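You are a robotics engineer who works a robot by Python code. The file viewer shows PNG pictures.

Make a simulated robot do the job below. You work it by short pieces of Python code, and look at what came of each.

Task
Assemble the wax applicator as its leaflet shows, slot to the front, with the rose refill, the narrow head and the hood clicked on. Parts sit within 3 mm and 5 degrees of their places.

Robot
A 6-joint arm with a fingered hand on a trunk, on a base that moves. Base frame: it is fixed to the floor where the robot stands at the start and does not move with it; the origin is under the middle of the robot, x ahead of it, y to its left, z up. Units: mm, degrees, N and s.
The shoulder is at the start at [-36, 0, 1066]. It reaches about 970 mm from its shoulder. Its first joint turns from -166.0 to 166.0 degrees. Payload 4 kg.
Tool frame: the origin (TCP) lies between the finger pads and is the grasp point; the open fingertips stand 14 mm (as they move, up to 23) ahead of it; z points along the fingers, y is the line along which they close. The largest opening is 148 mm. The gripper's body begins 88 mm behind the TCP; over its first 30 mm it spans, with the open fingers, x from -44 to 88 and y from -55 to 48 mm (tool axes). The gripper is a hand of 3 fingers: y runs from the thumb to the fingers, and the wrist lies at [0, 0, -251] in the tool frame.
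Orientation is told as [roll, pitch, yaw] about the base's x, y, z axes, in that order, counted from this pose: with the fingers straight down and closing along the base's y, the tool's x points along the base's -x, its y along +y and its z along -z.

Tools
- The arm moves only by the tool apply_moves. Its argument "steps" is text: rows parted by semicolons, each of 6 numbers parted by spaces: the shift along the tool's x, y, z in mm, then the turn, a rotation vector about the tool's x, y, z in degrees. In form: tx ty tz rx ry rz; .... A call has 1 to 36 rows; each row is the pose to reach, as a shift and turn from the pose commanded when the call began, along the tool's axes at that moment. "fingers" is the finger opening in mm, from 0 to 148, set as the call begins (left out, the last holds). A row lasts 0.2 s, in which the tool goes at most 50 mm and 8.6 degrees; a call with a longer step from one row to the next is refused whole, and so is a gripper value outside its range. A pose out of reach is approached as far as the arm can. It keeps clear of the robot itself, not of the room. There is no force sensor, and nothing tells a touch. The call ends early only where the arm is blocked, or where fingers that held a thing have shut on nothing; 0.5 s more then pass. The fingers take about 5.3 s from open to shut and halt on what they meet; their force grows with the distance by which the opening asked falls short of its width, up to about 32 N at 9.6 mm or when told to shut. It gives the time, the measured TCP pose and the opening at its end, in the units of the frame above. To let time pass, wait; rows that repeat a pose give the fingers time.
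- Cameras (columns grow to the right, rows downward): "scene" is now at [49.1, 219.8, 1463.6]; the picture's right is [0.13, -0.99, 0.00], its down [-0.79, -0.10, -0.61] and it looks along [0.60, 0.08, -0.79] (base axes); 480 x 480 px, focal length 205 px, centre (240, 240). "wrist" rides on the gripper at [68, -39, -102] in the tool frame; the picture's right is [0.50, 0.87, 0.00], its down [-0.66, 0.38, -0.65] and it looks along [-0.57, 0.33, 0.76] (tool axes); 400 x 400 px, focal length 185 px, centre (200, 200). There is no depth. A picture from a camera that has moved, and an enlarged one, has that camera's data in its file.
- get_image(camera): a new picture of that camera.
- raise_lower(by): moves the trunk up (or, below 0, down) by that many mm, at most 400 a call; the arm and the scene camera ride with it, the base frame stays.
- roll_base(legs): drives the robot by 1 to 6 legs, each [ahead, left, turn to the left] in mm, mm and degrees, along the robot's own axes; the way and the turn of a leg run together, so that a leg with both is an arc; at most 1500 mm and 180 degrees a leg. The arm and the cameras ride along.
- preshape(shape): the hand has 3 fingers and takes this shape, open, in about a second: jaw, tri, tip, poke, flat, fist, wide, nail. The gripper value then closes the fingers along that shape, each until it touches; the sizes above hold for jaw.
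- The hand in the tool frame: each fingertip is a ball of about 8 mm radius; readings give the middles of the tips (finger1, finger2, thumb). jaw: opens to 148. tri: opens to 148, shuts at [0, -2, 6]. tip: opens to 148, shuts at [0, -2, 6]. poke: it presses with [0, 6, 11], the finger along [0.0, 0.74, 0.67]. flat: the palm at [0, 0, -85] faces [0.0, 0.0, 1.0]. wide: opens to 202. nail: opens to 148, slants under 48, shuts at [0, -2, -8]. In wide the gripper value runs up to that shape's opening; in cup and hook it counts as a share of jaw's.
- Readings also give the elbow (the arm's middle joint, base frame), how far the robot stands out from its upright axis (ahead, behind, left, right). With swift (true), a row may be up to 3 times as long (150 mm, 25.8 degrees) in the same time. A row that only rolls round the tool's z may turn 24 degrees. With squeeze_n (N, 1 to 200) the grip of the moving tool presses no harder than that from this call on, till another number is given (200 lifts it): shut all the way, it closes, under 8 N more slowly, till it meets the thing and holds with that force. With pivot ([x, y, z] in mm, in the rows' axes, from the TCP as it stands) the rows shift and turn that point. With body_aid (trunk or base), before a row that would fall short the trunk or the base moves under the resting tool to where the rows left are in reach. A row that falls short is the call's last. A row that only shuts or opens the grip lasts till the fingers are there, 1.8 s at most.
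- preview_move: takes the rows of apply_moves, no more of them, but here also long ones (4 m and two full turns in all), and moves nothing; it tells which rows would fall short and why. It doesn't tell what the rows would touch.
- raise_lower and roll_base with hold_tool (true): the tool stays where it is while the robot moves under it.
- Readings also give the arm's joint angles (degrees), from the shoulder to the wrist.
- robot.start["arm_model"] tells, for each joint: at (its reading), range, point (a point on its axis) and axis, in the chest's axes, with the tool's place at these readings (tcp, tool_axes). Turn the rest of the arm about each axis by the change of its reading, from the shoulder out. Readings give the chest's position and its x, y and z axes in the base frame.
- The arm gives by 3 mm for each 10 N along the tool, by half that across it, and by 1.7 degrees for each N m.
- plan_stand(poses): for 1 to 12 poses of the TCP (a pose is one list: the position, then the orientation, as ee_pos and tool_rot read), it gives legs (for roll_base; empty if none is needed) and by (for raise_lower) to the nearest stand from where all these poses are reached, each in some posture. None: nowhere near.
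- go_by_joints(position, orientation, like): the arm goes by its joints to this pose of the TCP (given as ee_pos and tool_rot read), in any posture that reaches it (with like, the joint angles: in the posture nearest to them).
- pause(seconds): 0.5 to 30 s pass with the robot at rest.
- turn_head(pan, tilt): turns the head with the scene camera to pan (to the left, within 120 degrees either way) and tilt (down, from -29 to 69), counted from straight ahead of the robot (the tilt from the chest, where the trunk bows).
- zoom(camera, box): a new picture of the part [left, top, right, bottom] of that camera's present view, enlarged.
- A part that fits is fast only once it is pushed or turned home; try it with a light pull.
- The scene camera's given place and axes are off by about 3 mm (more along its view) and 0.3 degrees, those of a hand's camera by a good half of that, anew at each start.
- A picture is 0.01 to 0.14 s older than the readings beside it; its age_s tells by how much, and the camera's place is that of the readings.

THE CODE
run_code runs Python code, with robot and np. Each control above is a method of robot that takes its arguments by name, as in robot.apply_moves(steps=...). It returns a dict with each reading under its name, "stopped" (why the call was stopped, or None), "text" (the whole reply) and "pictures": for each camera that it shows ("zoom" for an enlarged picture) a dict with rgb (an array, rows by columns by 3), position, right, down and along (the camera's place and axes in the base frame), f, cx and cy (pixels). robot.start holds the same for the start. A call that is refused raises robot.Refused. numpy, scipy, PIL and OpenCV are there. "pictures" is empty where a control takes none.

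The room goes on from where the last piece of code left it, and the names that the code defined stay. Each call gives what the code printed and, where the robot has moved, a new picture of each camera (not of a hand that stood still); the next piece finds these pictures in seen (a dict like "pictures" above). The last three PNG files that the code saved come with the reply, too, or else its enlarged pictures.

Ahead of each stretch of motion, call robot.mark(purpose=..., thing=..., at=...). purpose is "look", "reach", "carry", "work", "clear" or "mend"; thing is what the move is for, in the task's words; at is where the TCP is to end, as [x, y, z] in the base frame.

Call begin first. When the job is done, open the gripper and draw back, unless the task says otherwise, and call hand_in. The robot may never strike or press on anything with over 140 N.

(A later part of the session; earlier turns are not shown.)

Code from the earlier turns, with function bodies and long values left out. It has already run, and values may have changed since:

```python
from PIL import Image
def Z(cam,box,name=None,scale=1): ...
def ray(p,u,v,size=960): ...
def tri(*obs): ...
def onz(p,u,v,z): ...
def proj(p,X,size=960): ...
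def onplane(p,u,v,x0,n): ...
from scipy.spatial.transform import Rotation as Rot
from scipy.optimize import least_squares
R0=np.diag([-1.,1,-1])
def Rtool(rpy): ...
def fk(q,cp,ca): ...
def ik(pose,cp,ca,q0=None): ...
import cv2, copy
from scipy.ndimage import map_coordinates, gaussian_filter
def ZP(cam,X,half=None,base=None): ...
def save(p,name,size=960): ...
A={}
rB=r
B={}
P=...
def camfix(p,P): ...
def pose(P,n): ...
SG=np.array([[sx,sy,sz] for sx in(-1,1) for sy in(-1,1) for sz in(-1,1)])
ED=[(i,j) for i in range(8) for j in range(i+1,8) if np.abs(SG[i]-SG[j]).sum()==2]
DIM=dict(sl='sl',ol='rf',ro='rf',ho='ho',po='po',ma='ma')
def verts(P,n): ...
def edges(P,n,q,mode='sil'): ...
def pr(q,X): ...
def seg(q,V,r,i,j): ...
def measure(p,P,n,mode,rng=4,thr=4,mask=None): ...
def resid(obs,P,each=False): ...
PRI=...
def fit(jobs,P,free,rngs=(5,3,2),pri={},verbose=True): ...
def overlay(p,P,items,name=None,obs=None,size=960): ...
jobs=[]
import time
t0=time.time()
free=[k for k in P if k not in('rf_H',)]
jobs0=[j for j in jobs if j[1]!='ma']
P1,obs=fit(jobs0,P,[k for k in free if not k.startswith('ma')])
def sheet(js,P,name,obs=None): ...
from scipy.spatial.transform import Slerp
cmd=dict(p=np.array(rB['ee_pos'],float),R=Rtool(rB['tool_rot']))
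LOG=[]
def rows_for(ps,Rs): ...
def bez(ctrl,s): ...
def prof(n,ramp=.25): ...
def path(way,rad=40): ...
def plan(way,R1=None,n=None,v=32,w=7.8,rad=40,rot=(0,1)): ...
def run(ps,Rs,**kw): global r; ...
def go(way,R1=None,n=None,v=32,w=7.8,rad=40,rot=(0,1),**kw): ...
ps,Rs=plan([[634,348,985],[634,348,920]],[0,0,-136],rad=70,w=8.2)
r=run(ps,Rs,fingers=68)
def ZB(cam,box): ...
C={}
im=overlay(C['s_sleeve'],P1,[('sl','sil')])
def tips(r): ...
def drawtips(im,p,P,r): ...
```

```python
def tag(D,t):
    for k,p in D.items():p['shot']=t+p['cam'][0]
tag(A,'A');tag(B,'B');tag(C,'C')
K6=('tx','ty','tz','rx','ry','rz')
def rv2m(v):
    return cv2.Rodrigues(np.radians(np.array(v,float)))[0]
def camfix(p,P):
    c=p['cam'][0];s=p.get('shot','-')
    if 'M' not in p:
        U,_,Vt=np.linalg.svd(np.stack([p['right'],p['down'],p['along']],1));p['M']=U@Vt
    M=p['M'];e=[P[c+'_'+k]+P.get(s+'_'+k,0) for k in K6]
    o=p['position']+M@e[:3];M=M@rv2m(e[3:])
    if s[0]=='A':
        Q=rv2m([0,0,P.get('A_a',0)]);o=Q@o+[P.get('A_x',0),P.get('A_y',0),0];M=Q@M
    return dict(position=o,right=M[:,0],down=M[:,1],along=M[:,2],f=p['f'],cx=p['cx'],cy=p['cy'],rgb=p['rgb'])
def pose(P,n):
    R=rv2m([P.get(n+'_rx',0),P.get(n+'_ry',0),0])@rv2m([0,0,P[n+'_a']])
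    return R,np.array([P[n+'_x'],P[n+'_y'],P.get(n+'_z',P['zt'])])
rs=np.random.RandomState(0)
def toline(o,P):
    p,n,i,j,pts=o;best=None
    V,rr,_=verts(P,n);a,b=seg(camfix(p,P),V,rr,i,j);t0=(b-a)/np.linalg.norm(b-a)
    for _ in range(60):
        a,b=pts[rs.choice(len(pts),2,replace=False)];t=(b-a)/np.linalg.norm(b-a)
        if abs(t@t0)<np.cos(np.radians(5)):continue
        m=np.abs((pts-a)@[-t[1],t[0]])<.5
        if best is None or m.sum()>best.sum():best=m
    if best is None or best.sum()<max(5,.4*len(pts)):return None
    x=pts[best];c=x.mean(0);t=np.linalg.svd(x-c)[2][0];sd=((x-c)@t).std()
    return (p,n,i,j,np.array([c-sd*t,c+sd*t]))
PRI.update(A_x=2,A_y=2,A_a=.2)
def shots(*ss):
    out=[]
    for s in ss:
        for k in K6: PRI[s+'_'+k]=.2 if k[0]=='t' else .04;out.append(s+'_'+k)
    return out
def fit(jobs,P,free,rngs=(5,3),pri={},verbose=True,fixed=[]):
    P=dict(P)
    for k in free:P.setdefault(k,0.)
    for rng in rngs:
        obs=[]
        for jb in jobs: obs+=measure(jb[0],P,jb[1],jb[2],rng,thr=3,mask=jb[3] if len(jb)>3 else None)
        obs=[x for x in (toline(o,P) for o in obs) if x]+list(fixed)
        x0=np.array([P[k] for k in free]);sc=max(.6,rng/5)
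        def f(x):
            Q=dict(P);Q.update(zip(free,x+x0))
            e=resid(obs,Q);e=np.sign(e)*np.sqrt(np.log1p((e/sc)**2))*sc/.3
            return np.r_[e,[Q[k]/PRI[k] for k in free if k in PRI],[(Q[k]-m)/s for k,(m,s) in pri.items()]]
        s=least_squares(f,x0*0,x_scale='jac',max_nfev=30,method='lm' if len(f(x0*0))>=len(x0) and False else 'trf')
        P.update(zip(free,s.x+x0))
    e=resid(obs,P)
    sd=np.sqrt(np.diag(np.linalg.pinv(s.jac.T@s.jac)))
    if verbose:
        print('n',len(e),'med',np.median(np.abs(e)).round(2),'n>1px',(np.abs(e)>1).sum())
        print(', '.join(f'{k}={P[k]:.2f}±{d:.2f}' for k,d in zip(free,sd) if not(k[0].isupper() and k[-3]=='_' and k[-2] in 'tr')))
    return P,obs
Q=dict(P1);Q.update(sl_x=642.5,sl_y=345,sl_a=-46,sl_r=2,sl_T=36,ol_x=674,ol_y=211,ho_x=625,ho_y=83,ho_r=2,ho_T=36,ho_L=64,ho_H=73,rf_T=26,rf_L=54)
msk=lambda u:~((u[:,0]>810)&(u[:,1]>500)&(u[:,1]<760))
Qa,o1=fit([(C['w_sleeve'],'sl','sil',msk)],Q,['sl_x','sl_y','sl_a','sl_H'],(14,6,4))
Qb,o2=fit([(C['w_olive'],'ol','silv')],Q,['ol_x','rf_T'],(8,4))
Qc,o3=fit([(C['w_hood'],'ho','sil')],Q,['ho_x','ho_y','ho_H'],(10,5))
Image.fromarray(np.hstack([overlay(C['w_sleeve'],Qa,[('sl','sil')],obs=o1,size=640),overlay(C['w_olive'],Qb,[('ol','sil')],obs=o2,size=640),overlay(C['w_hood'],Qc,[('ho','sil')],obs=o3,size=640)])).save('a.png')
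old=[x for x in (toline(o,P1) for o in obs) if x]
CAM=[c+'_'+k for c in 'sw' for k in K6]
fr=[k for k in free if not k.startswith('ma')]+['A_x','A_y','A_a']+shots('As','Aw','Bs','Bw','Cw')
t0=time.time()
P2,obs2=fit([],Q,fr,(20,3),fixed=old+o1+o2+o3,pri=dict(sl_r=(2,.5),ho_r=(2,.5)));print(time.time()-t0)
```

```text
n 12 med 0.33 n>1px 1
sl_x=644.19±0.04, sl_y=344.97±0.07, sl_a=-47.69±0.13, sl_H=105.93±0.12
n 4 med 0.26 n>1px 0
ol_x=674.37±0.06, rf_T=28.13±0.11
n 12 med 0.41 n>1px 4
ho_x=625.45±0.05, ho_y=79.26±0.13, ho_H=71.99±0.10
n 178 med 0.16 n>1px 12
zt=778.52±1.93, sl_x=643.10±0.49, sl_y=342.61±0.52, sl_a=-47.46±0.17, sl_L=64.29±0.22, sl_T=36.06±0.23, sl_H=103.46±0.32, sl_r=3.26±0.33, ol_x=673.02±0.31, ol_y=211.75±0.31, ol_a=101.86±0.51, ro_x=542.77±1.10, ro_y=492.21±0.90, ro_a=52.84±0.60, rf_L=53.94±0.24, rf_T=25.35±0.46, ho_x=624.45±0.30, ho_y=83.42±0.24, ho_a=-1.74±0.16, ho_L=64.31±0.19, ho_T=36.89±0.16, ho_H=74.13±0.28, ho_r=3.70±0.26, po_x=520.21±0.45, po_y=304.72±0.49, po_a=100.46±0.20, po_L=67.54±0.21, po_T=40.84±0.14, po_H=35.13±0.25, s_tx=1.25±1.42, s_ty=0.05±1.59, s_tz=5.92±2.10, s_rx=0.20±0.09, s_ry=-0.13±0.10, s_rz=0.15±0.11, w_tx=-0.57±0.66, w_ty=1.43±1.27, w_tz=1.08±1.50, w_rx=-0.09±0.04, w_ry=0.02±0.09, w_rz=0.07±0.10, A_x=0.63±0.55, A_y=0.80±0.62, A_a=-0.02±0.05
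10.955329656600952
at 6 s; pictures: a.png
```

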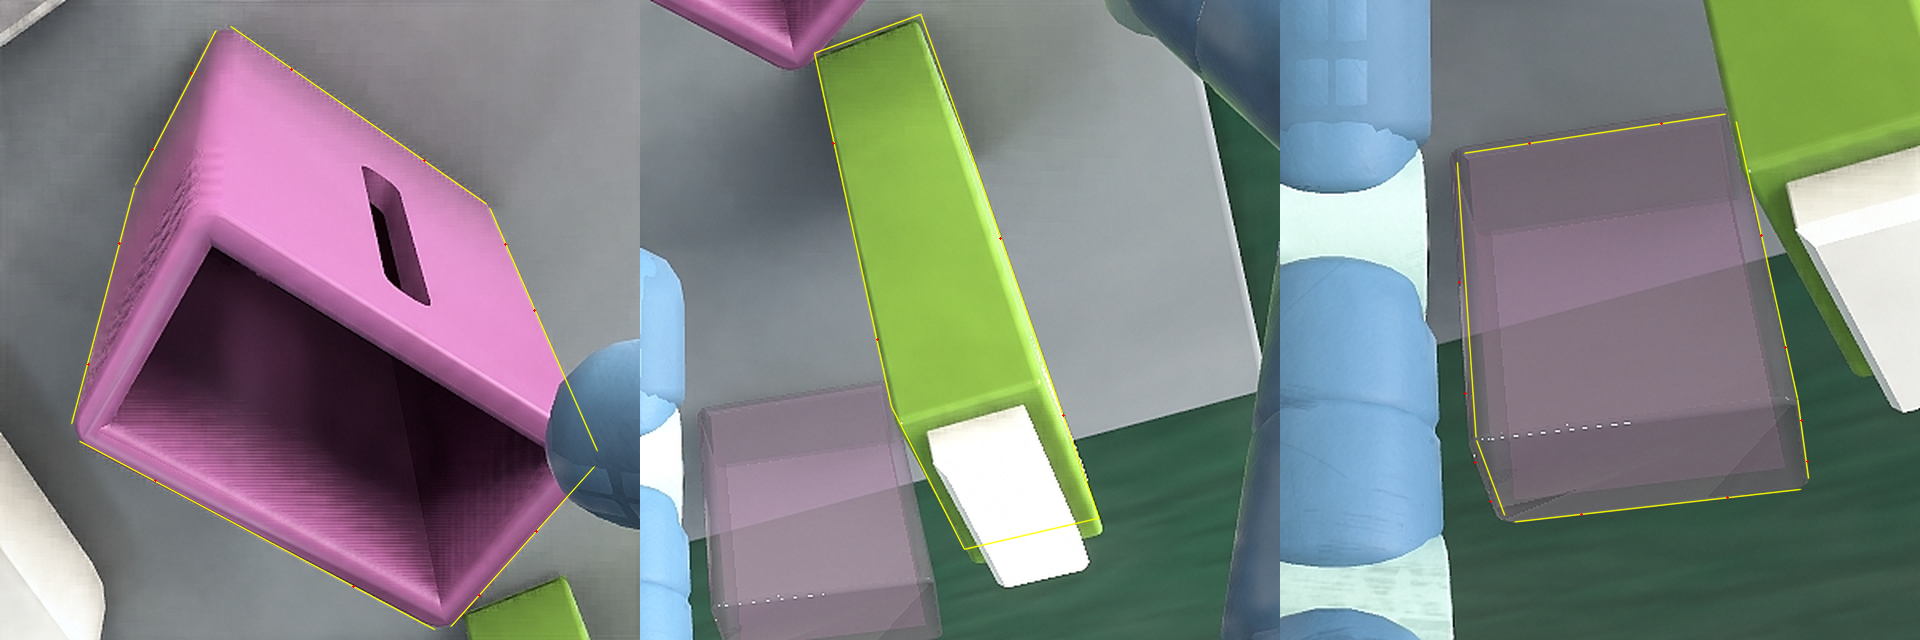

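```python
DIM['he']='he'
Q=dict(P2);Q.update(he_x=593.5,he_y=400,he_a=14,he_L=54,he_T=26,he_H=14,he_r=1.5,rf_r=1.,rf_H=116)
hj=[(C['w_head'],'he','sil'),(B['s_head'],'he','sil'),(A['s_head'],'he','sil')]
Q,o=fit(hj[:1],Q,['he_x','he_y','he_a','he_L','he_T'],(12,5))
jobsC=[(C['w_sleeve'],'sl','sil',msk),(C['w_olive'],'ol','silv'),(C['w_hood'],'ho','sil'),(C['s_sleeve'],'sl','sil')]
jobs1=[(j[0],j[1],'sil' if j[1]=='ro' else j[2]) for j in jobs0]+jobsC+hj+[(B['w_head'],'he','sil')]
fr2=fr+['he_x','he_y','he_a','he_L','he_T','he_H','rf_H']+shots('Cs')
P3,obs3=fit(jobs1,Q,fr2,(3,2),pri=dict(sl_r=(2,.5),ho_r=(2,.5)))
q=camfix(C['w_sleeve'],P3);R,t=pose(P3,'sl')
for u in [(543,249),(601,288),(644,458),(578,412),(615,445),(572,262)]:
    print(R.T@(onplane(q,*u,t+R[:,1]*P3['sl_T']/2,R[:,1])-t))
for u in [(318,367),(150,643),(659,908),(317,357),(138,648),(663,918)]:
    print('inner',R.T@(onz(q,*u,P3['zt']+P3['sl_H']-.5)-t))
sheet([jobsC[0],hj[0],(B['w_head'],'he','sil'),(B['s_rose'],'ro','all')],P3,'a.png',obs3)
wf=ZB('wrist',[100,90,310,300]);wf['shot']='Cw'
Image.fromarray(drawtips(overlay(wf,P3,[]),wf,P3,r)).save('b.png')
```

```text
n 8 med 0.03 n>1px 0
he_x=593.48±0.03, he_y=399.47±0.02, he_a=14.26±0.09, he_L=54.55±0.06, he_T=26.47±0.05
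n 240 med 0.21 n>1px 15
zt=779.74±1.92, sl_x=643.16±0.48, sl_y=342.47±0.51, sl_a=-47.40±0.18, sl_L=64.35±0.19, sl_T=36.32±0.20, sl_H=102.81±0.29, sl_r=3.44±0.28, ol_x=673.12±0.29, ol_y=211.67±0.30, ol_a=101.35±0.27, ro_x=544.10±0.81, ro_y=492.32±0.84, ro_a=52.82±0.27, rf_L=54.41±0.16, rf_T=25.94±0.18, ho_x=624.66±0.29, ho_y=83.39±0.22, ho_a=-1.70±0.16, ho_L=64.37±0.18, ho_T=36.82±0.16, ho_H=73.59±0.27, ho_r=3.70±0.25, po_x=520.86±0.45, po_y=304.96±0.48, po_a=100.53±0.20, po_L=66.70±0.22, po_T=40.91±0.14, po_H=33.81±0.23, s_tx=0.42±1.36, s_ty=1.69±1.53, s_tz=6.54±2.08, s_rx=0.35±0.08, s_ry=-0.03±0.09, s_rz=0.12±0.11, w_tx=-0.42±0.64, w_ty=1.78±1.27, w_tz=0.67±1.49, w_rx=-0.11±0.04, w_ry=-0.01±0.09, w_rz=0.04±0.10, A_x=1.19±0.53, A_y=0.57±0.61, A_a=0.04±0.04, he_x=594.17±0.59, he_y=399.66±0.63, he_a=14.22±0.16, he_L=53.33±0.15, he_T=26.04±0.08, he_H=16.57±0.19, rf_H=113.17±0.43
[-3.7 18.2 37.1]
[ 4.3 18.2 37.1]
[ 3.7 18.2 86.3]
[-3.6 18.2 85.2]
[ 0.3 18.2 87.8]
[ 0.5 18.2 34.3]
inner [-28.2  14.8 102.3]
inner [-28.9 -13.8 102.3]
inner [ 27.  -13.3 102.3]
inner [-28.7  15.5 102.3]
inner [-29.6 -14.8 102.3]
inner [ 28.1 -14.1 102.3]
at 6 s; pictures: a.png, b.png
```

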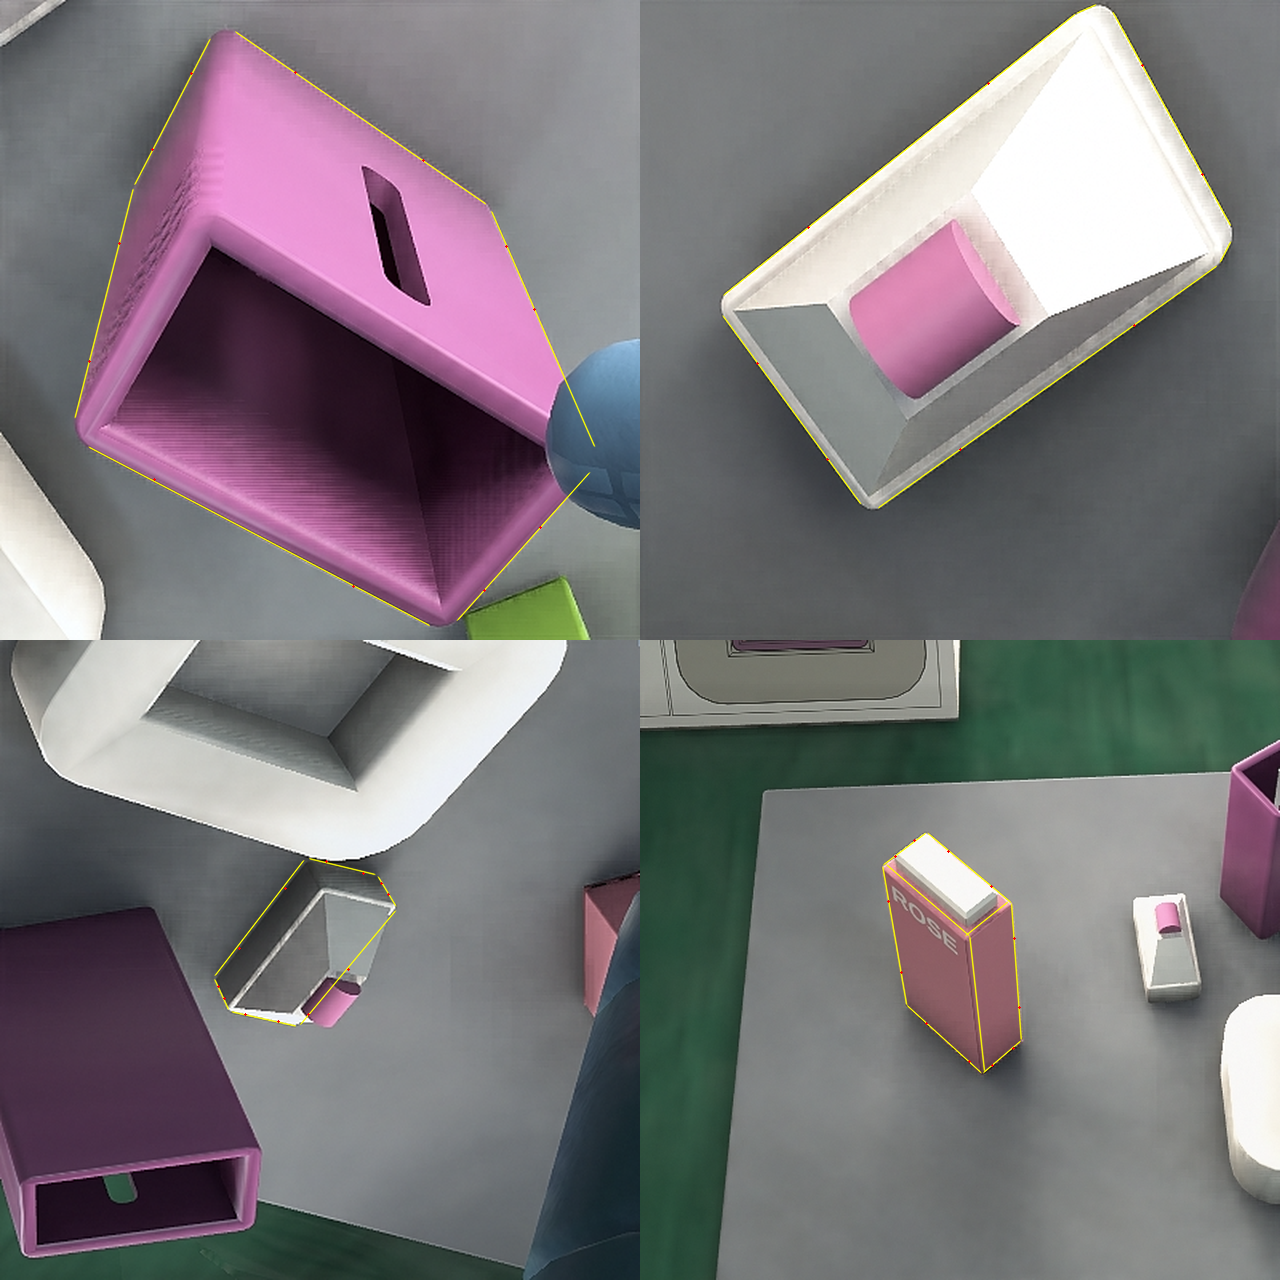

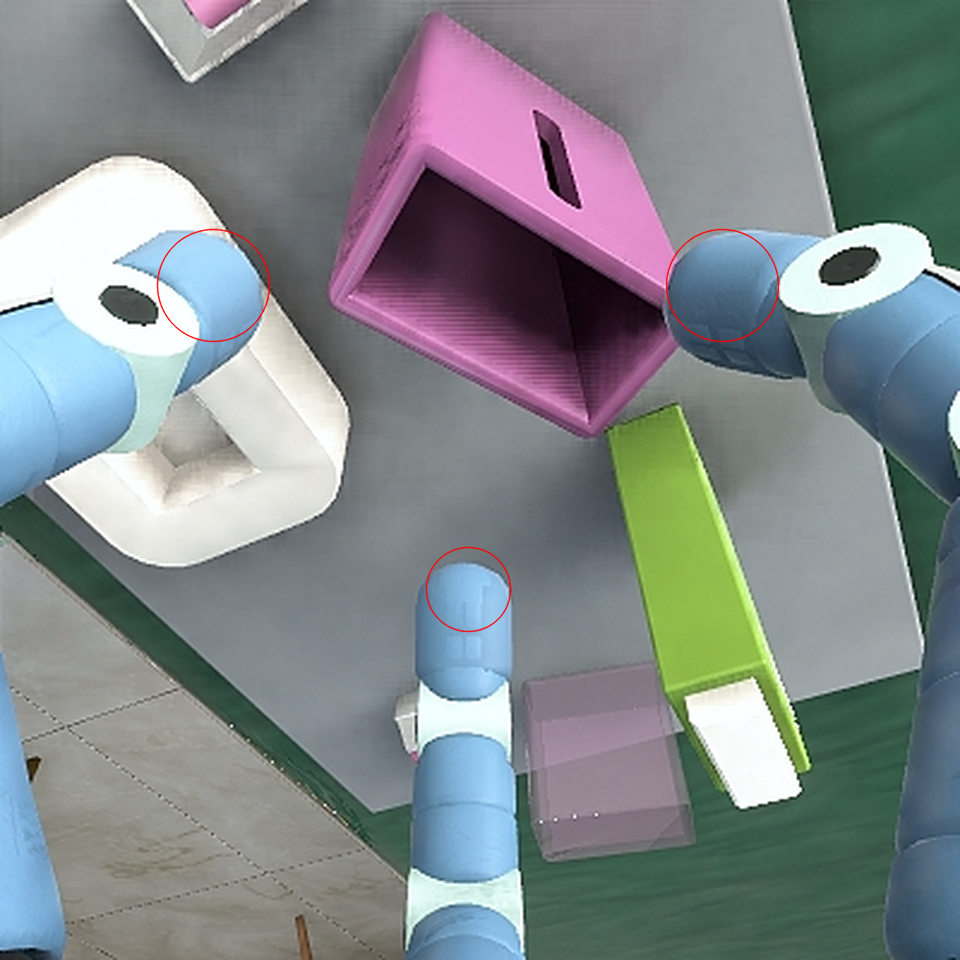

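```python
cmd['p']=np.array(r['ee_pos'],float);cmd['R']=Rtool([-0.05,-0.1,-136.0])
def dirv(a):return np.array([np.cos(np.radians(a)),np.sin(np.radians(a)),0])
g=np.array([643.1,342.3,879])-10*dirv(-47.3)
robot.mark(purpose='reach',thing='sleeve with the slot',at=g.tolist())
r=go([g],[0,0,-137.3],v=14)
r=run([cmd['p']],[cmd['R']],fingers=0,squeeze_n=15)
rD=r
D={}
D['w']=ZB('wrist',[110,90,310,290]);D['s']=ZP('scene',np.array([640,341,850]));tag(D,'D')
overlay(D['w'],P3,[('sl','sil')],'a.png')
Image.fromarray(drawtips(overlay(D['s'],P3,[('sl','sil')]),D['s'],P3,r)).save('b.png')
```

```text
5 rows; stopped None t 7.8 cmd [636.32, 349.65, 879.0] [0.0, 0.0, -137.3] 
  meas [636.7, 349.7, 878.1] [0.2, 0.2, -137.0] open 67.1 [[36.3, 21.1, 6.5], [-35.6, 21.6, 6.4], [0.7, -41.5, 5.5]] q [-19.2, 38.8, 0.0, 75.4, -4.0, 56.2, 68.2]
1 rows; stopped None t 10.4 cmd [636.32, 349.65, 879.0] [0.0, 0.0, -137.3] 
  meas [636.5, 350.9, 876.9] [0.2, 0.2, -137.0] open 40.4 [[23.9, 13.2, 6.1], [-22.6, 13.3, 4.9], [-0.2, -26.1, 4.9]] q [-19.3, 38.8, 0.0, 75.3, -4.0, 56.3, 68.3]
at 10 s; pictures: scene, wrist, a.png, b.png
```

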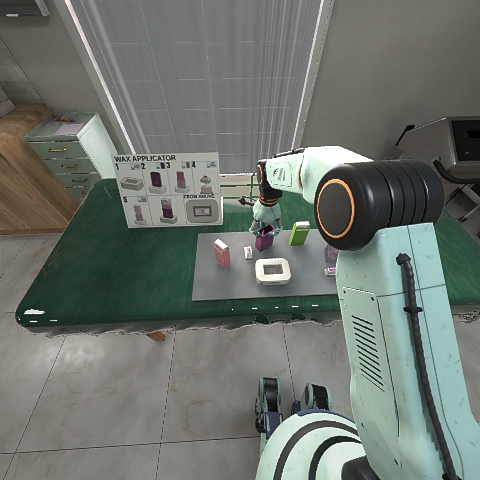

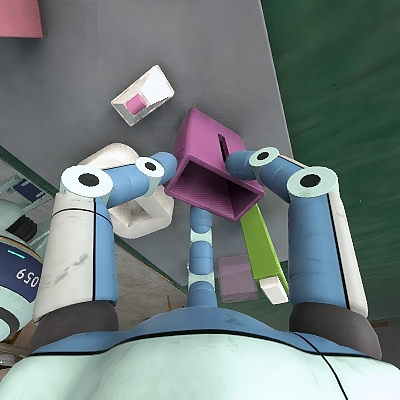

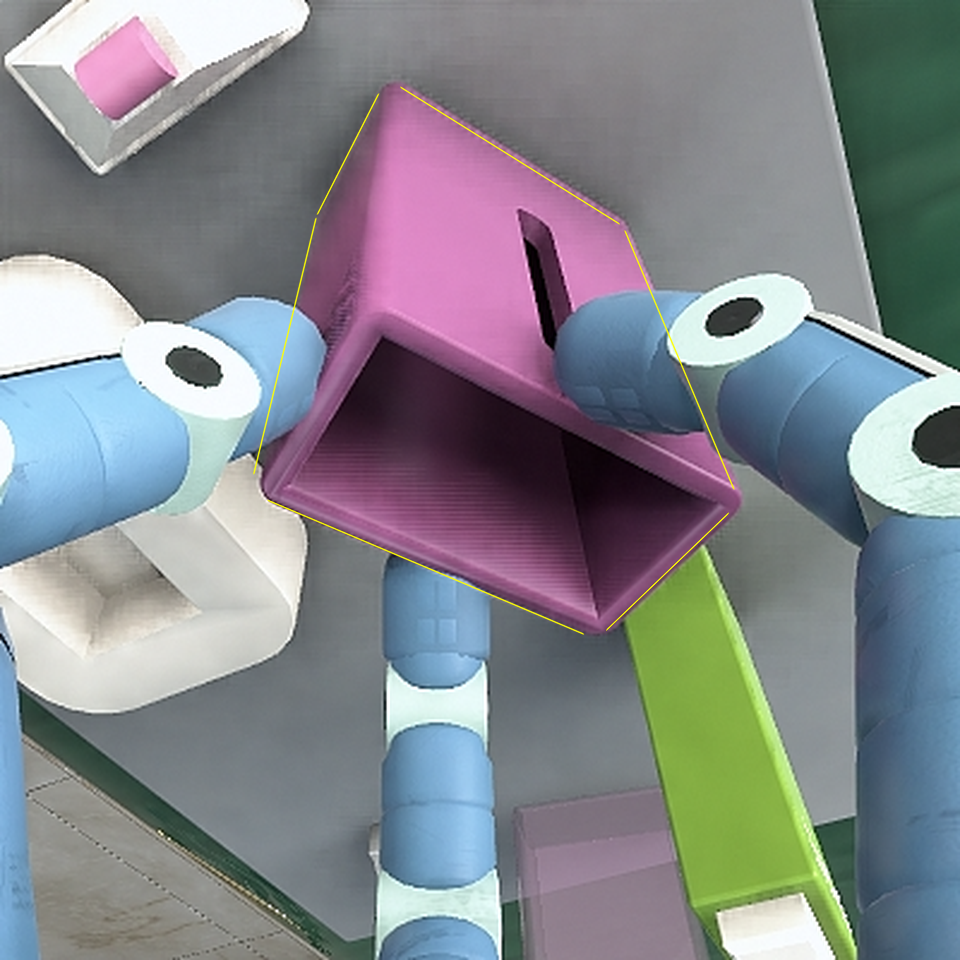

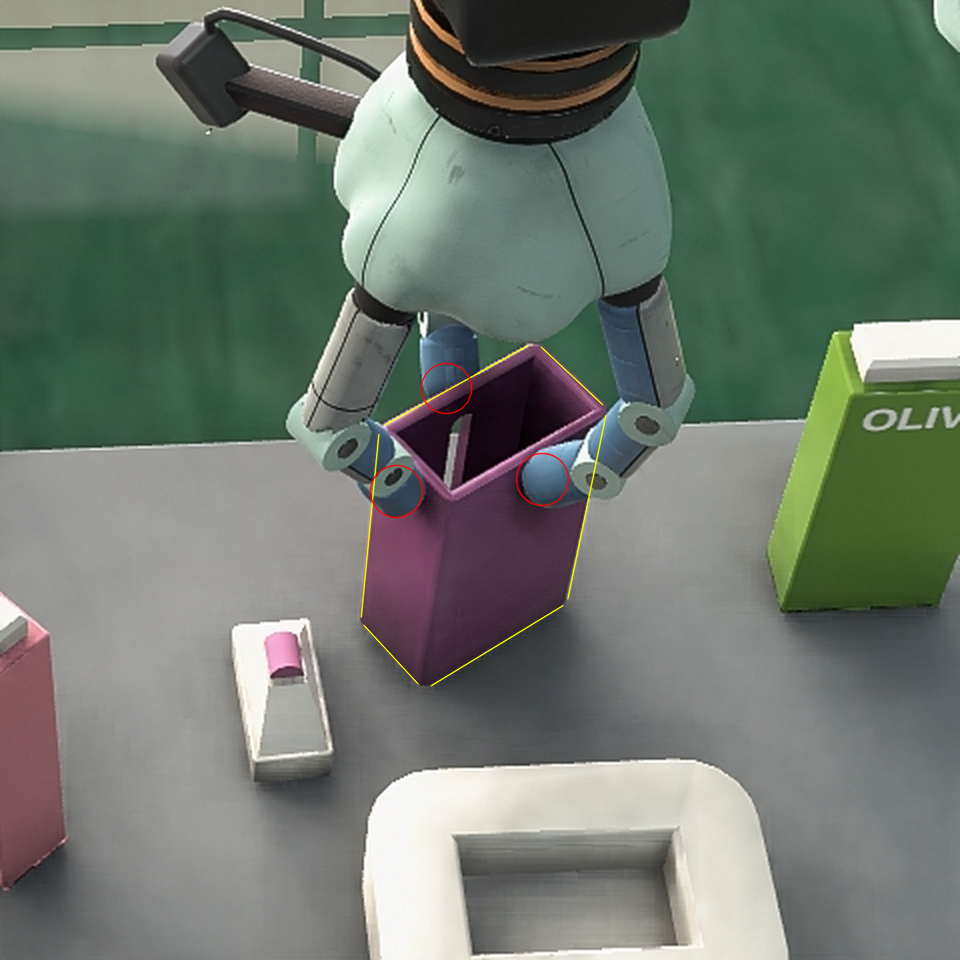

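```python
def fingermask(p,grow=5):
    im=p['rgb'].astype(int);N=im.shape[0]
    m=((im[...,2]-im[...,0]>28)&(im[...,1]-im[...,0]>10)).astype('uint8')
    m=cv2.dilate(m,np.ones((2*grow+1,)*2,'uint8'))
    return lambda u:m[np.clip((u[:,1]*N/960).astype(int),0,N-1),np.clip((u[:,0]*N/960).astype(int),0,N-1)]==0
def held(P,n,src):
    Q=dict(P);DIM[n]=DIM[src]
    for k in ('x','y','a'):Q[n+'_'+k]=P[src+'_'+k]
    Q[n+'_z']=P.get(src+'_z',P['zt']);Q[n+'_rx']=P.get(src+'_rx',0.);Q[n+'_ry']=P.get(src+'_ry',0.);return Q
def six(n):return [n+'_'+k for k in('x','y','z','a','rx','ry')]
def inhand(P,n,r):
    R,t=pose(P,n);Rt=Rtool(r['tool_rot']);return Rt.T@R,Rt.T@(t-r['ee_pos'])
def setpose(P,n,R,t):
    Q=dict(P);z=R[:,2];ax=np.cross([0,0,1],z);s=np.linalg.norm(ax)
    rv=np.degrees(ax/max(s,1e-9)*np.arcsin(s));Rz=rv2m(rv).T@R
    Q.update({n+'_x':t[0],n+'_y':t[1],n+'_z':t[2],n+'_rx':rv[0],n+'_ry':rv[1],n+'_a':np.degrees(np.arctan2(Rz[1,0],Rz[0,0]))});return Q
def predict(P,n,ih,r):
    Rt=Rtool(r['tool_rot']);return setpose(P,n,Rt@ih[0],Rt@ih[1]+r['ee_pos'])
Q,o=fit([(D['w'],'s1','sil',fingermask(D['w']))],held(P3,'s1','sl'),six('s1'),(6,3))
ih=inhand(Q,'s1',r);print(ih[1])
tgt=np.array([520.9,305,921])-10.5*dirv(100.5)
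robot.mark(purpose='carry',thing='sleeve with the slot',at=[tgt[0],tgt[1],888])
p0=cmd['p']
r=go([p0+[0,0,75],tgt+[0,0,33],tgt],[0,0,10.5],rad=35,rot=(.14,.97),w=8.2)
rE=r
E={}
E['w']=ZB('wrist',[130,65,290,225]);E['w2']=ZB('wrist',[168,85,248,165]);E['s']=ZP('scene',np.array([521,305,860]));tag(E,'E')
Q=predict(Q,'s1',ih,r)
for k,nm in zip(E,'abc'):overlay(E[k],Q,[('s1','sil'),('po','top')],nm+'.png')
```

```text
n 12 med 0.21 n>1px 0
s1_x=643.63±0.11, s1_y=343.21±0.12, s1_z=779.20±0.40, s1_a=-47.17±0.23, s1_rx=0.82±0.30, s1_ry=0.84±0.13
[-0.4 10.1 97.7]
27 rows; stopped None t 16.1 cmd [522.81, 294.68, 921.0] [0.0, 0.0, 10.5] 
  meas [524.1, 294.8, 919.1] [0.1, 0.0, 10.5] open 39.9 [[23.7, 14.7, 5.6], [-22.6, 13.8, 6.0], [-0.1, -26.3, 4.5]] q [-17.7, 19.0, 0.0, 104.3, -4.1, 47.4, -80.2]
at 16 s; pictures: scene, wrist, a.png, b.png, c.png
```

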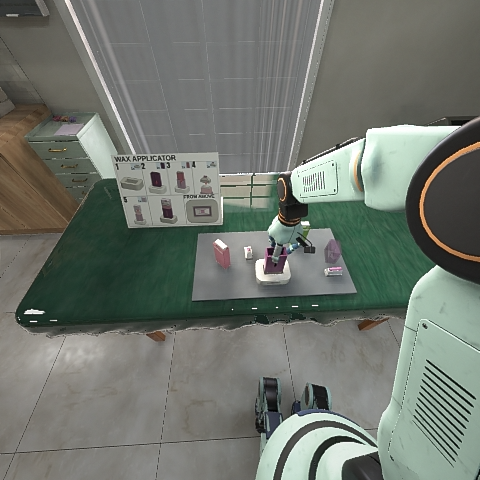

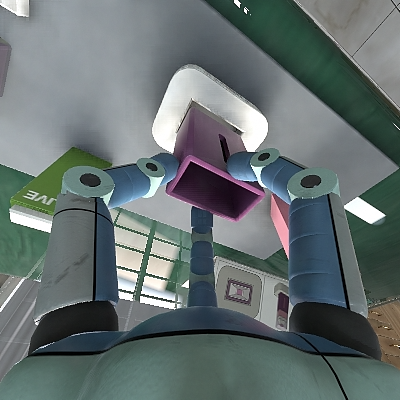

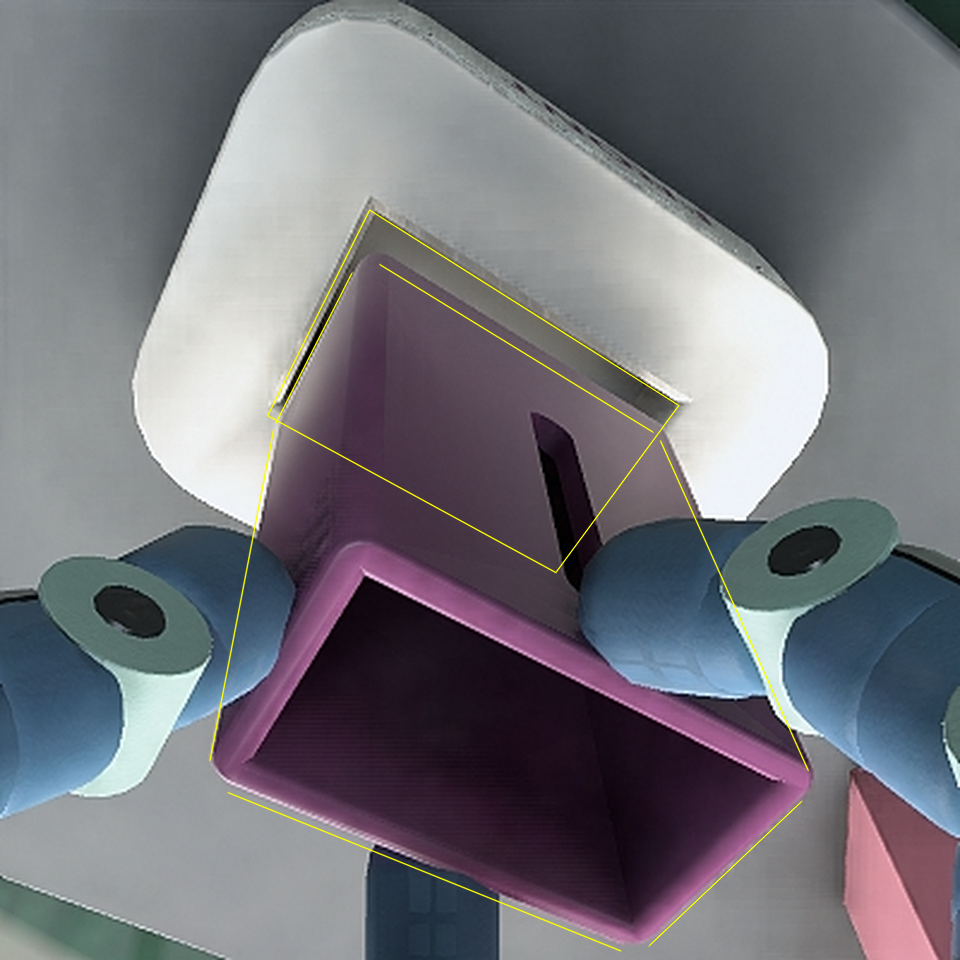

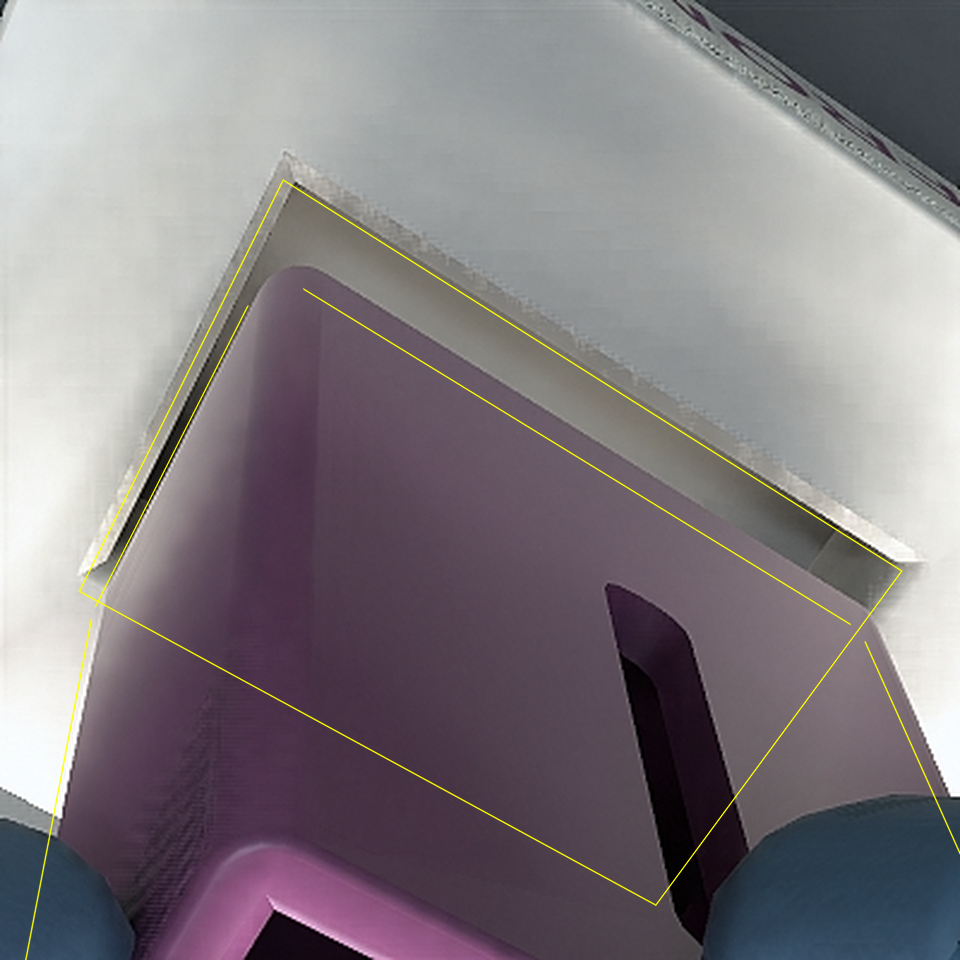

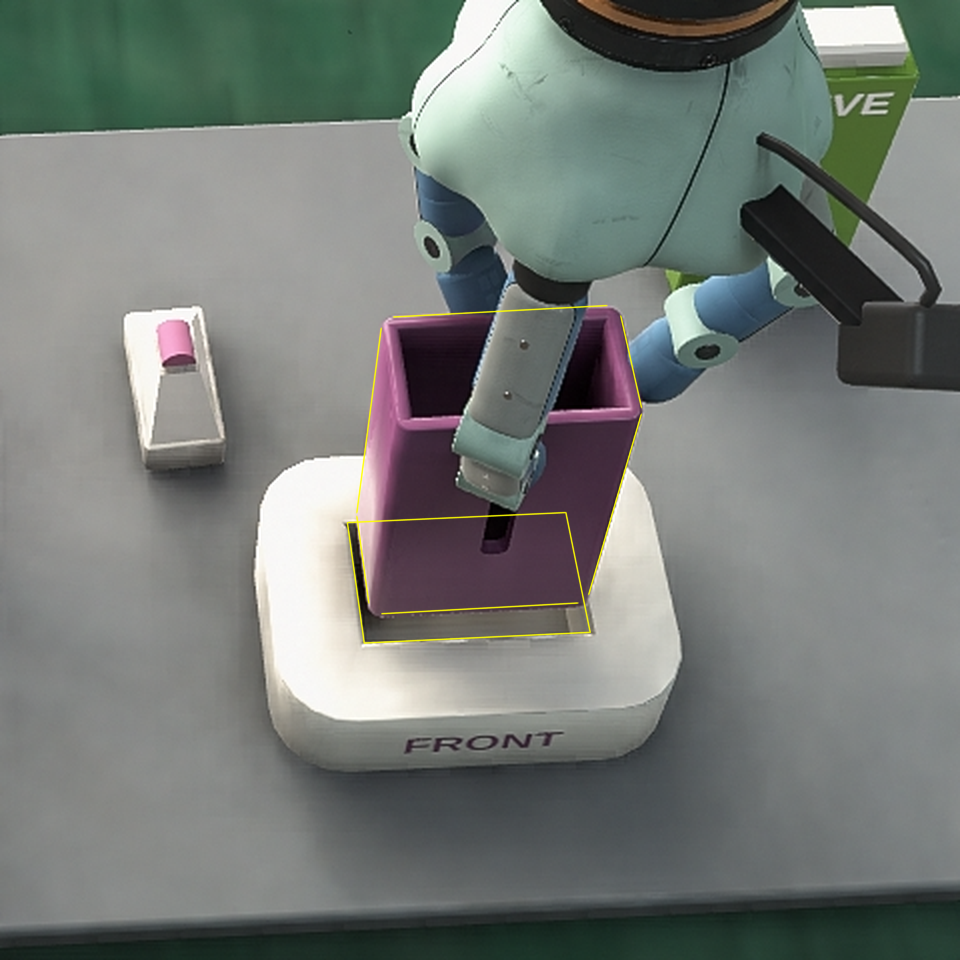

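```python
ALIAS={'ba':'po','pi':'po'}
_pose=pose
def pose(P,n):
    n=ALIAS.get(n,n)
    R=rv2m([P.get(n+'_rx',0),P.get(n+'_ry',0),0])@rv2m([0,0,P[n+'_a']])
    return R,np.array([P[n+'_x'],P[n+'_y'],P.get(n+'_z',P['zt'])])
DIM['ba']='ba'
q=camfix(E['w2'],Q);R,t=pose(Q,'po')
cs=np.array([onz(q,*u,Q['zt']+Q['po_H']) for u in [(284,151),(928,562),(77,576)]]);print((cs-t)@R,(cs[1]+cs[2])/2)
for dz in (2,3,4):
    cs=np.array([onz(q,*u,Q['zt']+Q['po_H']-dz) for u in [(297,182),(899,561),(104,566)]]);print(dz,((cs-t)@R).round(2).tolist(),(cs[1]+cs[2])/2)
q=camfix(E['s'],Q)
cs=np.array([onz(q,*u,Q['zt']+Q['po_H']) for u in [(342,522),(360,646),(596,635),(260,580),(670,570),(480,716)]]);print((cs-t)@R)
def AND(*ms): return lambda u:np.logical_and.reduce([m(u) for m in ms])
jE=[(E['w'],'s1','sil',fingermask(E['w'],3)),(E['w2'],'s1','sil',fingermask(E['w2'],3)),(E['s'],'s1','sil')]
Q1,o=fit(jE[:2],Q,six('s1'),(10,5,3))
Q2,o=fit(jE,Q1,six('s1')+shots('Es'),(4,3))
print([round(Q2[k],2) for k in shots('Es')])
sheet(jE,Q2,'a.png',o)
```

```text
[[-34.4  22.4  33.8]
 [ 34.9  22.4  33.8]
 [-34.2 -19.2  33.8]] [519.2 305.  813.6]
2 [[-32.11, 20.49, 31.81], [33.29, 20.65, 31.81], [-32.21, -17.86, 31.81]] [519.4 305.2 811.6]
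3 [[-32.03, 20.28, 30.81], [33.68, 20.44, 30.81], [-32.13, -18.25, 30.81]] [519.6 305.5 810.6]
4 [[-31.95, 20.07, 29.81], [34.07, 20.23, 29.81], [-32.05, -18.64, 29.81]] [519.9 305.8 809.6]
[[ 35.  -20.8  33.8]
 [ 34.7  21.3  33.8]
 [-34.9  21.4  33.8]
 [ 61.8  -2.1  33.8]
 [-60.9   1.   33.8]
 [  3.1  45.5  33.8]]
n 20 med 0.22 n>1px 0
s1_x=520.85±0.04, s1_y=305.02±0.04, s1_z=820.09±0.13, s1_a=100.07±0.11, s1_rx=-1.35±0.09, s1_ry=0.27±0.08
n 32 med 0.2 n>1px 1
s1_x=520.80±0.04, s1_y=305.01±0.04, s1_z=820.30±0.12, s1_a=100.25±0.11, s1_rx=-1.25±0.07, s1_ry=0.34±0.07
[np.float64(-0.06), np.float64(0.14), np.float64(0.06), np.float64(-0.06), np.float64(-0.01), np.float64(-0.0)]
at 16 s; pictures: a.png
```

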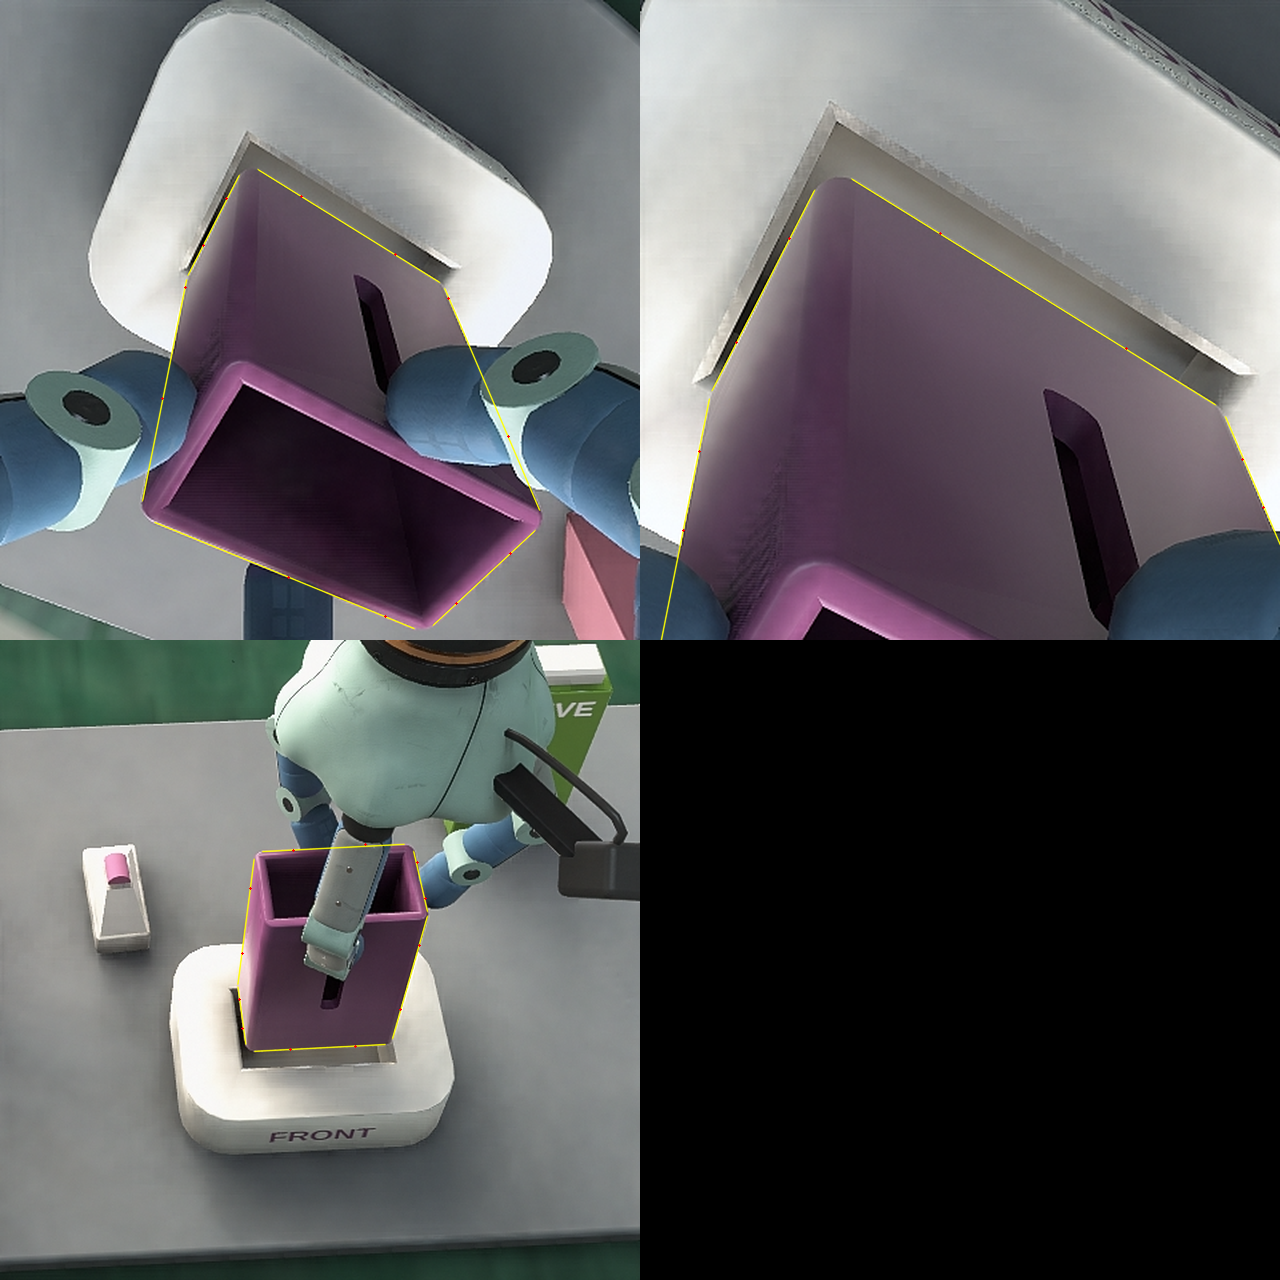

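```python
def aim(P,n,pos,a):
    """commanded TCP pose that brings held part n to pos (bottom centre), upright, yaw a"""
    R,t=pose(P,n);dR=rv2m([0,0,a])@R.T
    e=np.array(r['ee_pos']);enew=np.array(pos)+dR@(e-t)
    return cmd['p']+(enew-e),dR@cmd['R']
qb=camfix(B['w_base'],Q2);qs=camfix(B['s_base'],Q2)
print('floor/top BL',tri((qb,(987-640)*1.5,372*1.5),(qs,248*1.5,305*1.5)),tri((qb,(1014-640)*1.5,424*1.5),(qs,240*1.5,279*1.5)))
p1,R1=aim(Q2,'s1',[519.5,305,816.5],100.5)
print(p1)
robot.mark(purpose='carry',thing='sleeve with the slot',at=(p1-[0,0,26]).tolist())
ps=[(cmd['p']+p1)/2,p1]+[p1-[0,0,d] for d in (3,7,12,17,21,24,26)]
Rm=Slerp([0,1],Rot.from_matrix([cmd['R'],R1]))(.5).as_matrix()
ih=inhand(Q2,'s1',r)
r=run(ps,[Rm]+[R1]*8)
F={}
F['w']=ZB('wrist',[130,65,290,225]);F['w2']=ZB('wrist',[168,85,248,165]);F['s']=ZP('scene',np.array([521,305,850]));tag(F,'F')
Q=predict(Q2,'s1',ih,r);print([round(float(Q[k]),1) for k in six('s1')])
jF=[(F['w'],'s1','silnb',fingermask(F['w'],3)),(F['w2'],'s1','silnb',fingermask(F['w2'],3)),(F['s'],'s1','silnb')]
Q3,o=fit(jF,Q,six('s1')+shots('Fs'),(6,3))
sheet(jF,Q3,'a.png',o)
```

```text
floor/top BL (array([531.1, 337.3, 797.3]), [0.13, 0.13]) (array([534.4, 342.6, 813.9]), [0.11, 0.11])
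[521.  292.5 917. ]
9 rows; stopped None t 18.2 cmd [520.98, 292.52, 890.98] [1.17, -0.57, 10.75] 
  meas [520.2, 293.9, 891.4] [1.2, -0.4, 10.5] open 40.1 [[24.4, 15.3, 6.3], [-23.0, 14.6, 5.7], [-0.1, -26.3, 4.5]] q [-16.8, 21.0, 0.0, 106.8, -2.4, 42.0, -82.1]
[517.2, 306.1, 792.8, 100.3, -0.1, 0.2]
n 20 med 0.17 n>1px 1
s1_x=518.62±0.19, s1_y=306.70±0.09, s1_z=791.70±0.15, s1_a=99.80±0.27, s1_rx=-0.60±0.12, s1_ry=-0.21±0.20
at 18 s; pictures: scene, wrist, a.png
```

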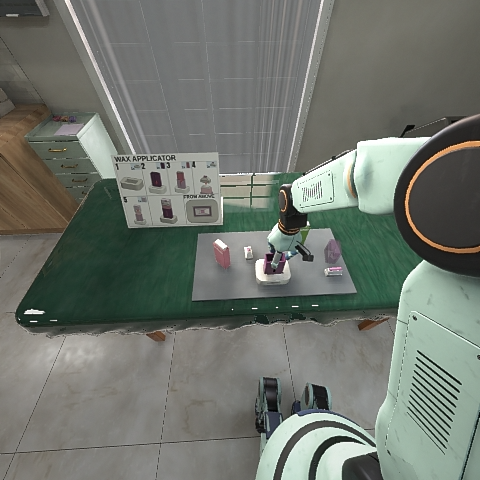

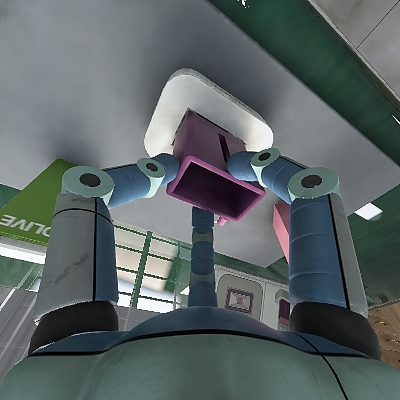

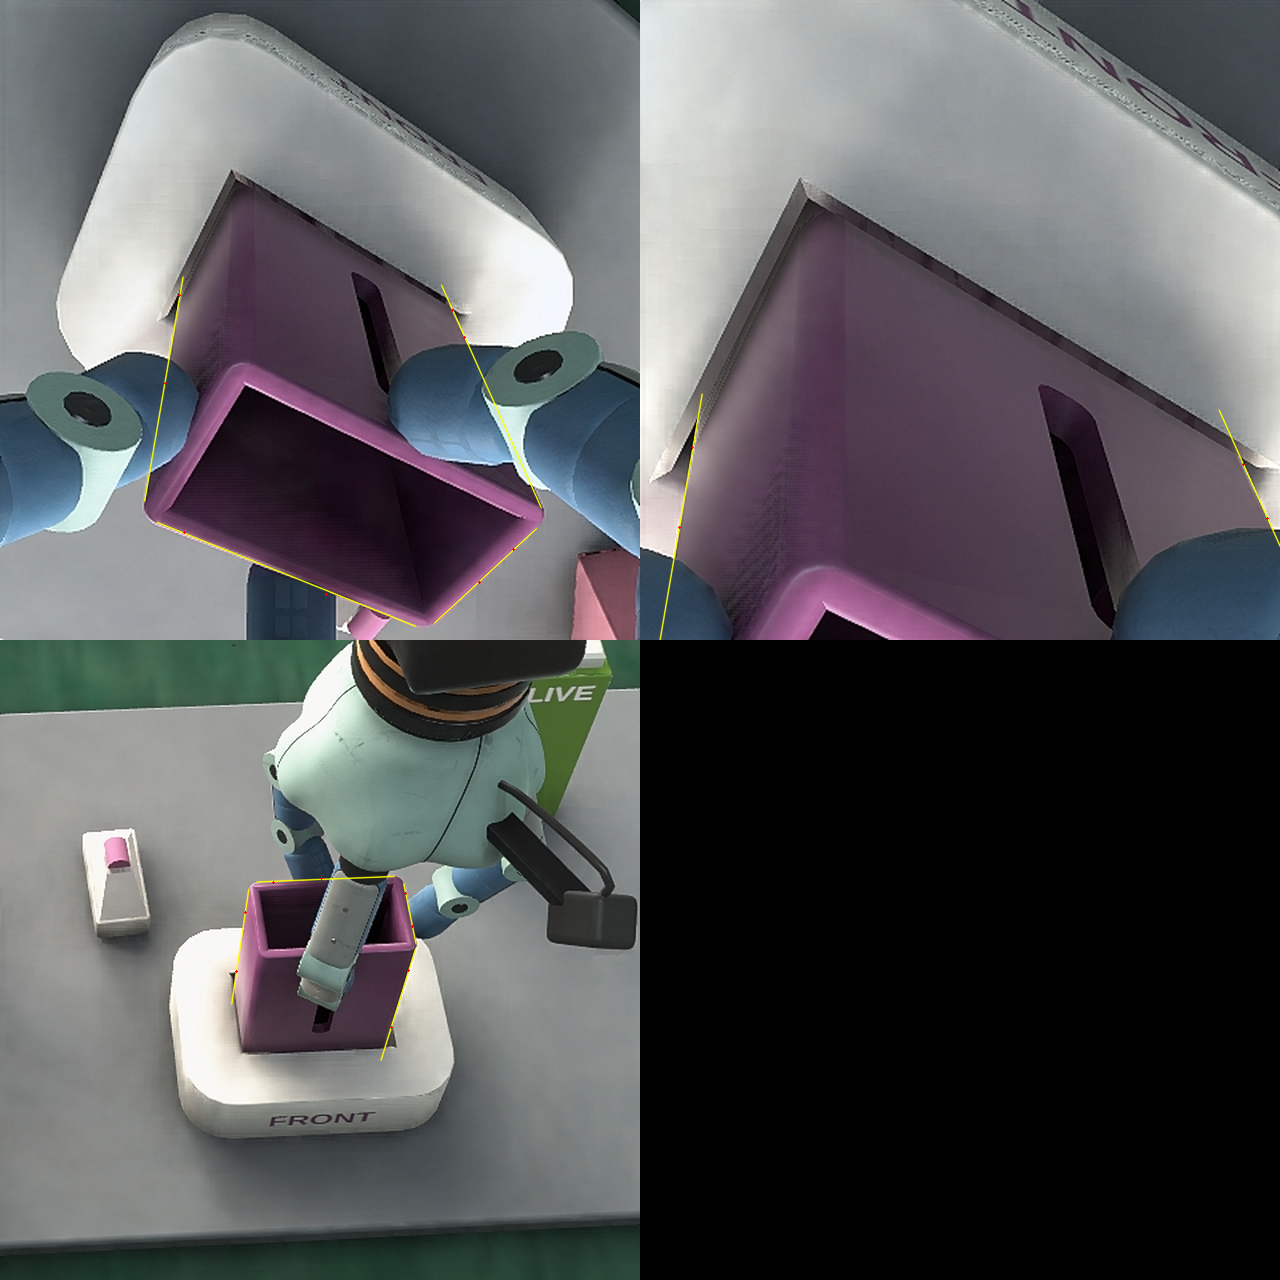

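```python
robot.mark(purpose='work',thing='sleeve with the slot',at=(cmd['p']-[0,0,4]).tolist())
r=go([cmd['p']+[0.3,-0.3,-4]],n=2)
G={}
G['w']=ZB('wrist',[130,65,290,225]);G['w2']=ZB('wrist',[168,85,248,165]);G['s']=ZP('scene',np.array([521,305,850]));tag(G,'G')
jG=[(G['w'],'s1','silnb',fingermask(G['w'],3)),(G['w2'],'s1','silnb',fingermask(G['w2'],3)),(G['s'],'s1','silnb')]
Q4,o=fit(jG,Q3,six('s1')+shots('Gs'),(8,3))
sheet(jG,Q4,'a.png',o)
for X in (B['s_base'],C['s_sleeve'],D['s'],E['s'],F['s'],G['s']):print(X['position'],X['along'].tolist())
for l in LOG:print(np.array(l[2]['ee_pos'])-l[0],l[2]['chest position'],fk(l[2]['joint angles'],l[2]['chest position'],l[2]['chest axes'])[0]-l[2]['ee_pos'])
```

```text
2 rows; stopped None t 18.9 cmd [521.28, 292.22, 886.98] [1.17, -0.57, 10.75] 
  meas [521.4, 293.6, 888.8] [1.3, -0.5, 10.5] open 40.2 [[24.4, 15.3, 6.3], [-23.0, 14.6, 5.7], [-0.1, -26.3, 4.5]] q [-16.7, 21.3, 0.0, 106.8, -2.2, 41.7, -82.4]
n 20 med 0.38 n>1px 1
s1_x=517.41±0.14, s1_y=307.87±0.11, s1_z=789.78±0.17, s1_a=99.81±0.21, s1_rx=0.49±0.17, s1_ry=-0.03±0.12
[ 140.4  374.4 1463.3] [0.6016, 0.08, -0.7948]
[ 138.4  372.5 1463.6] [0.6027, 0.0806, -0.7939]
[ 138.5  372.5 1463.6] [0.6026, 0.0806, -0.7939]
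[ 138.5  372.5 1463.6] [0.6026, 0.0806, -0.7939]
[ 138.6  372.5 1463.6] [0.6026, 0.0806, -0.794]
[ 138.   372.3 1463.7] [0.6029, 0.0807, -0.7937]
[ 0.2 -1.6  1.7] [23.8, 151.8, 1070.9] [-0.8 -0.9 -0.9]
[ 0.4  0.1 -0.9] [23.7, 151.7, 1070.9] [-1.  -1.3 -0.8]
[ 0.2  1.3 -2.1] [23.8, 151.8, 1070.9] [-0.8 -1.3  1. ]
[ 1.3  0.1 -1.9] [23.8, 151.8, 1070.9] [-0.8 -0.2  0.5]
[-0.8  1.4  0.4] [23.9, 151.7, 1070.9] [ 0.7 -0.6 -1. ]
[0.1 1.4 1.8] [23.5, 151.6, 1071.0] [-0.5 -0.4 -0.6]
at 19 s; pictures: scene, wrist, a.png
```

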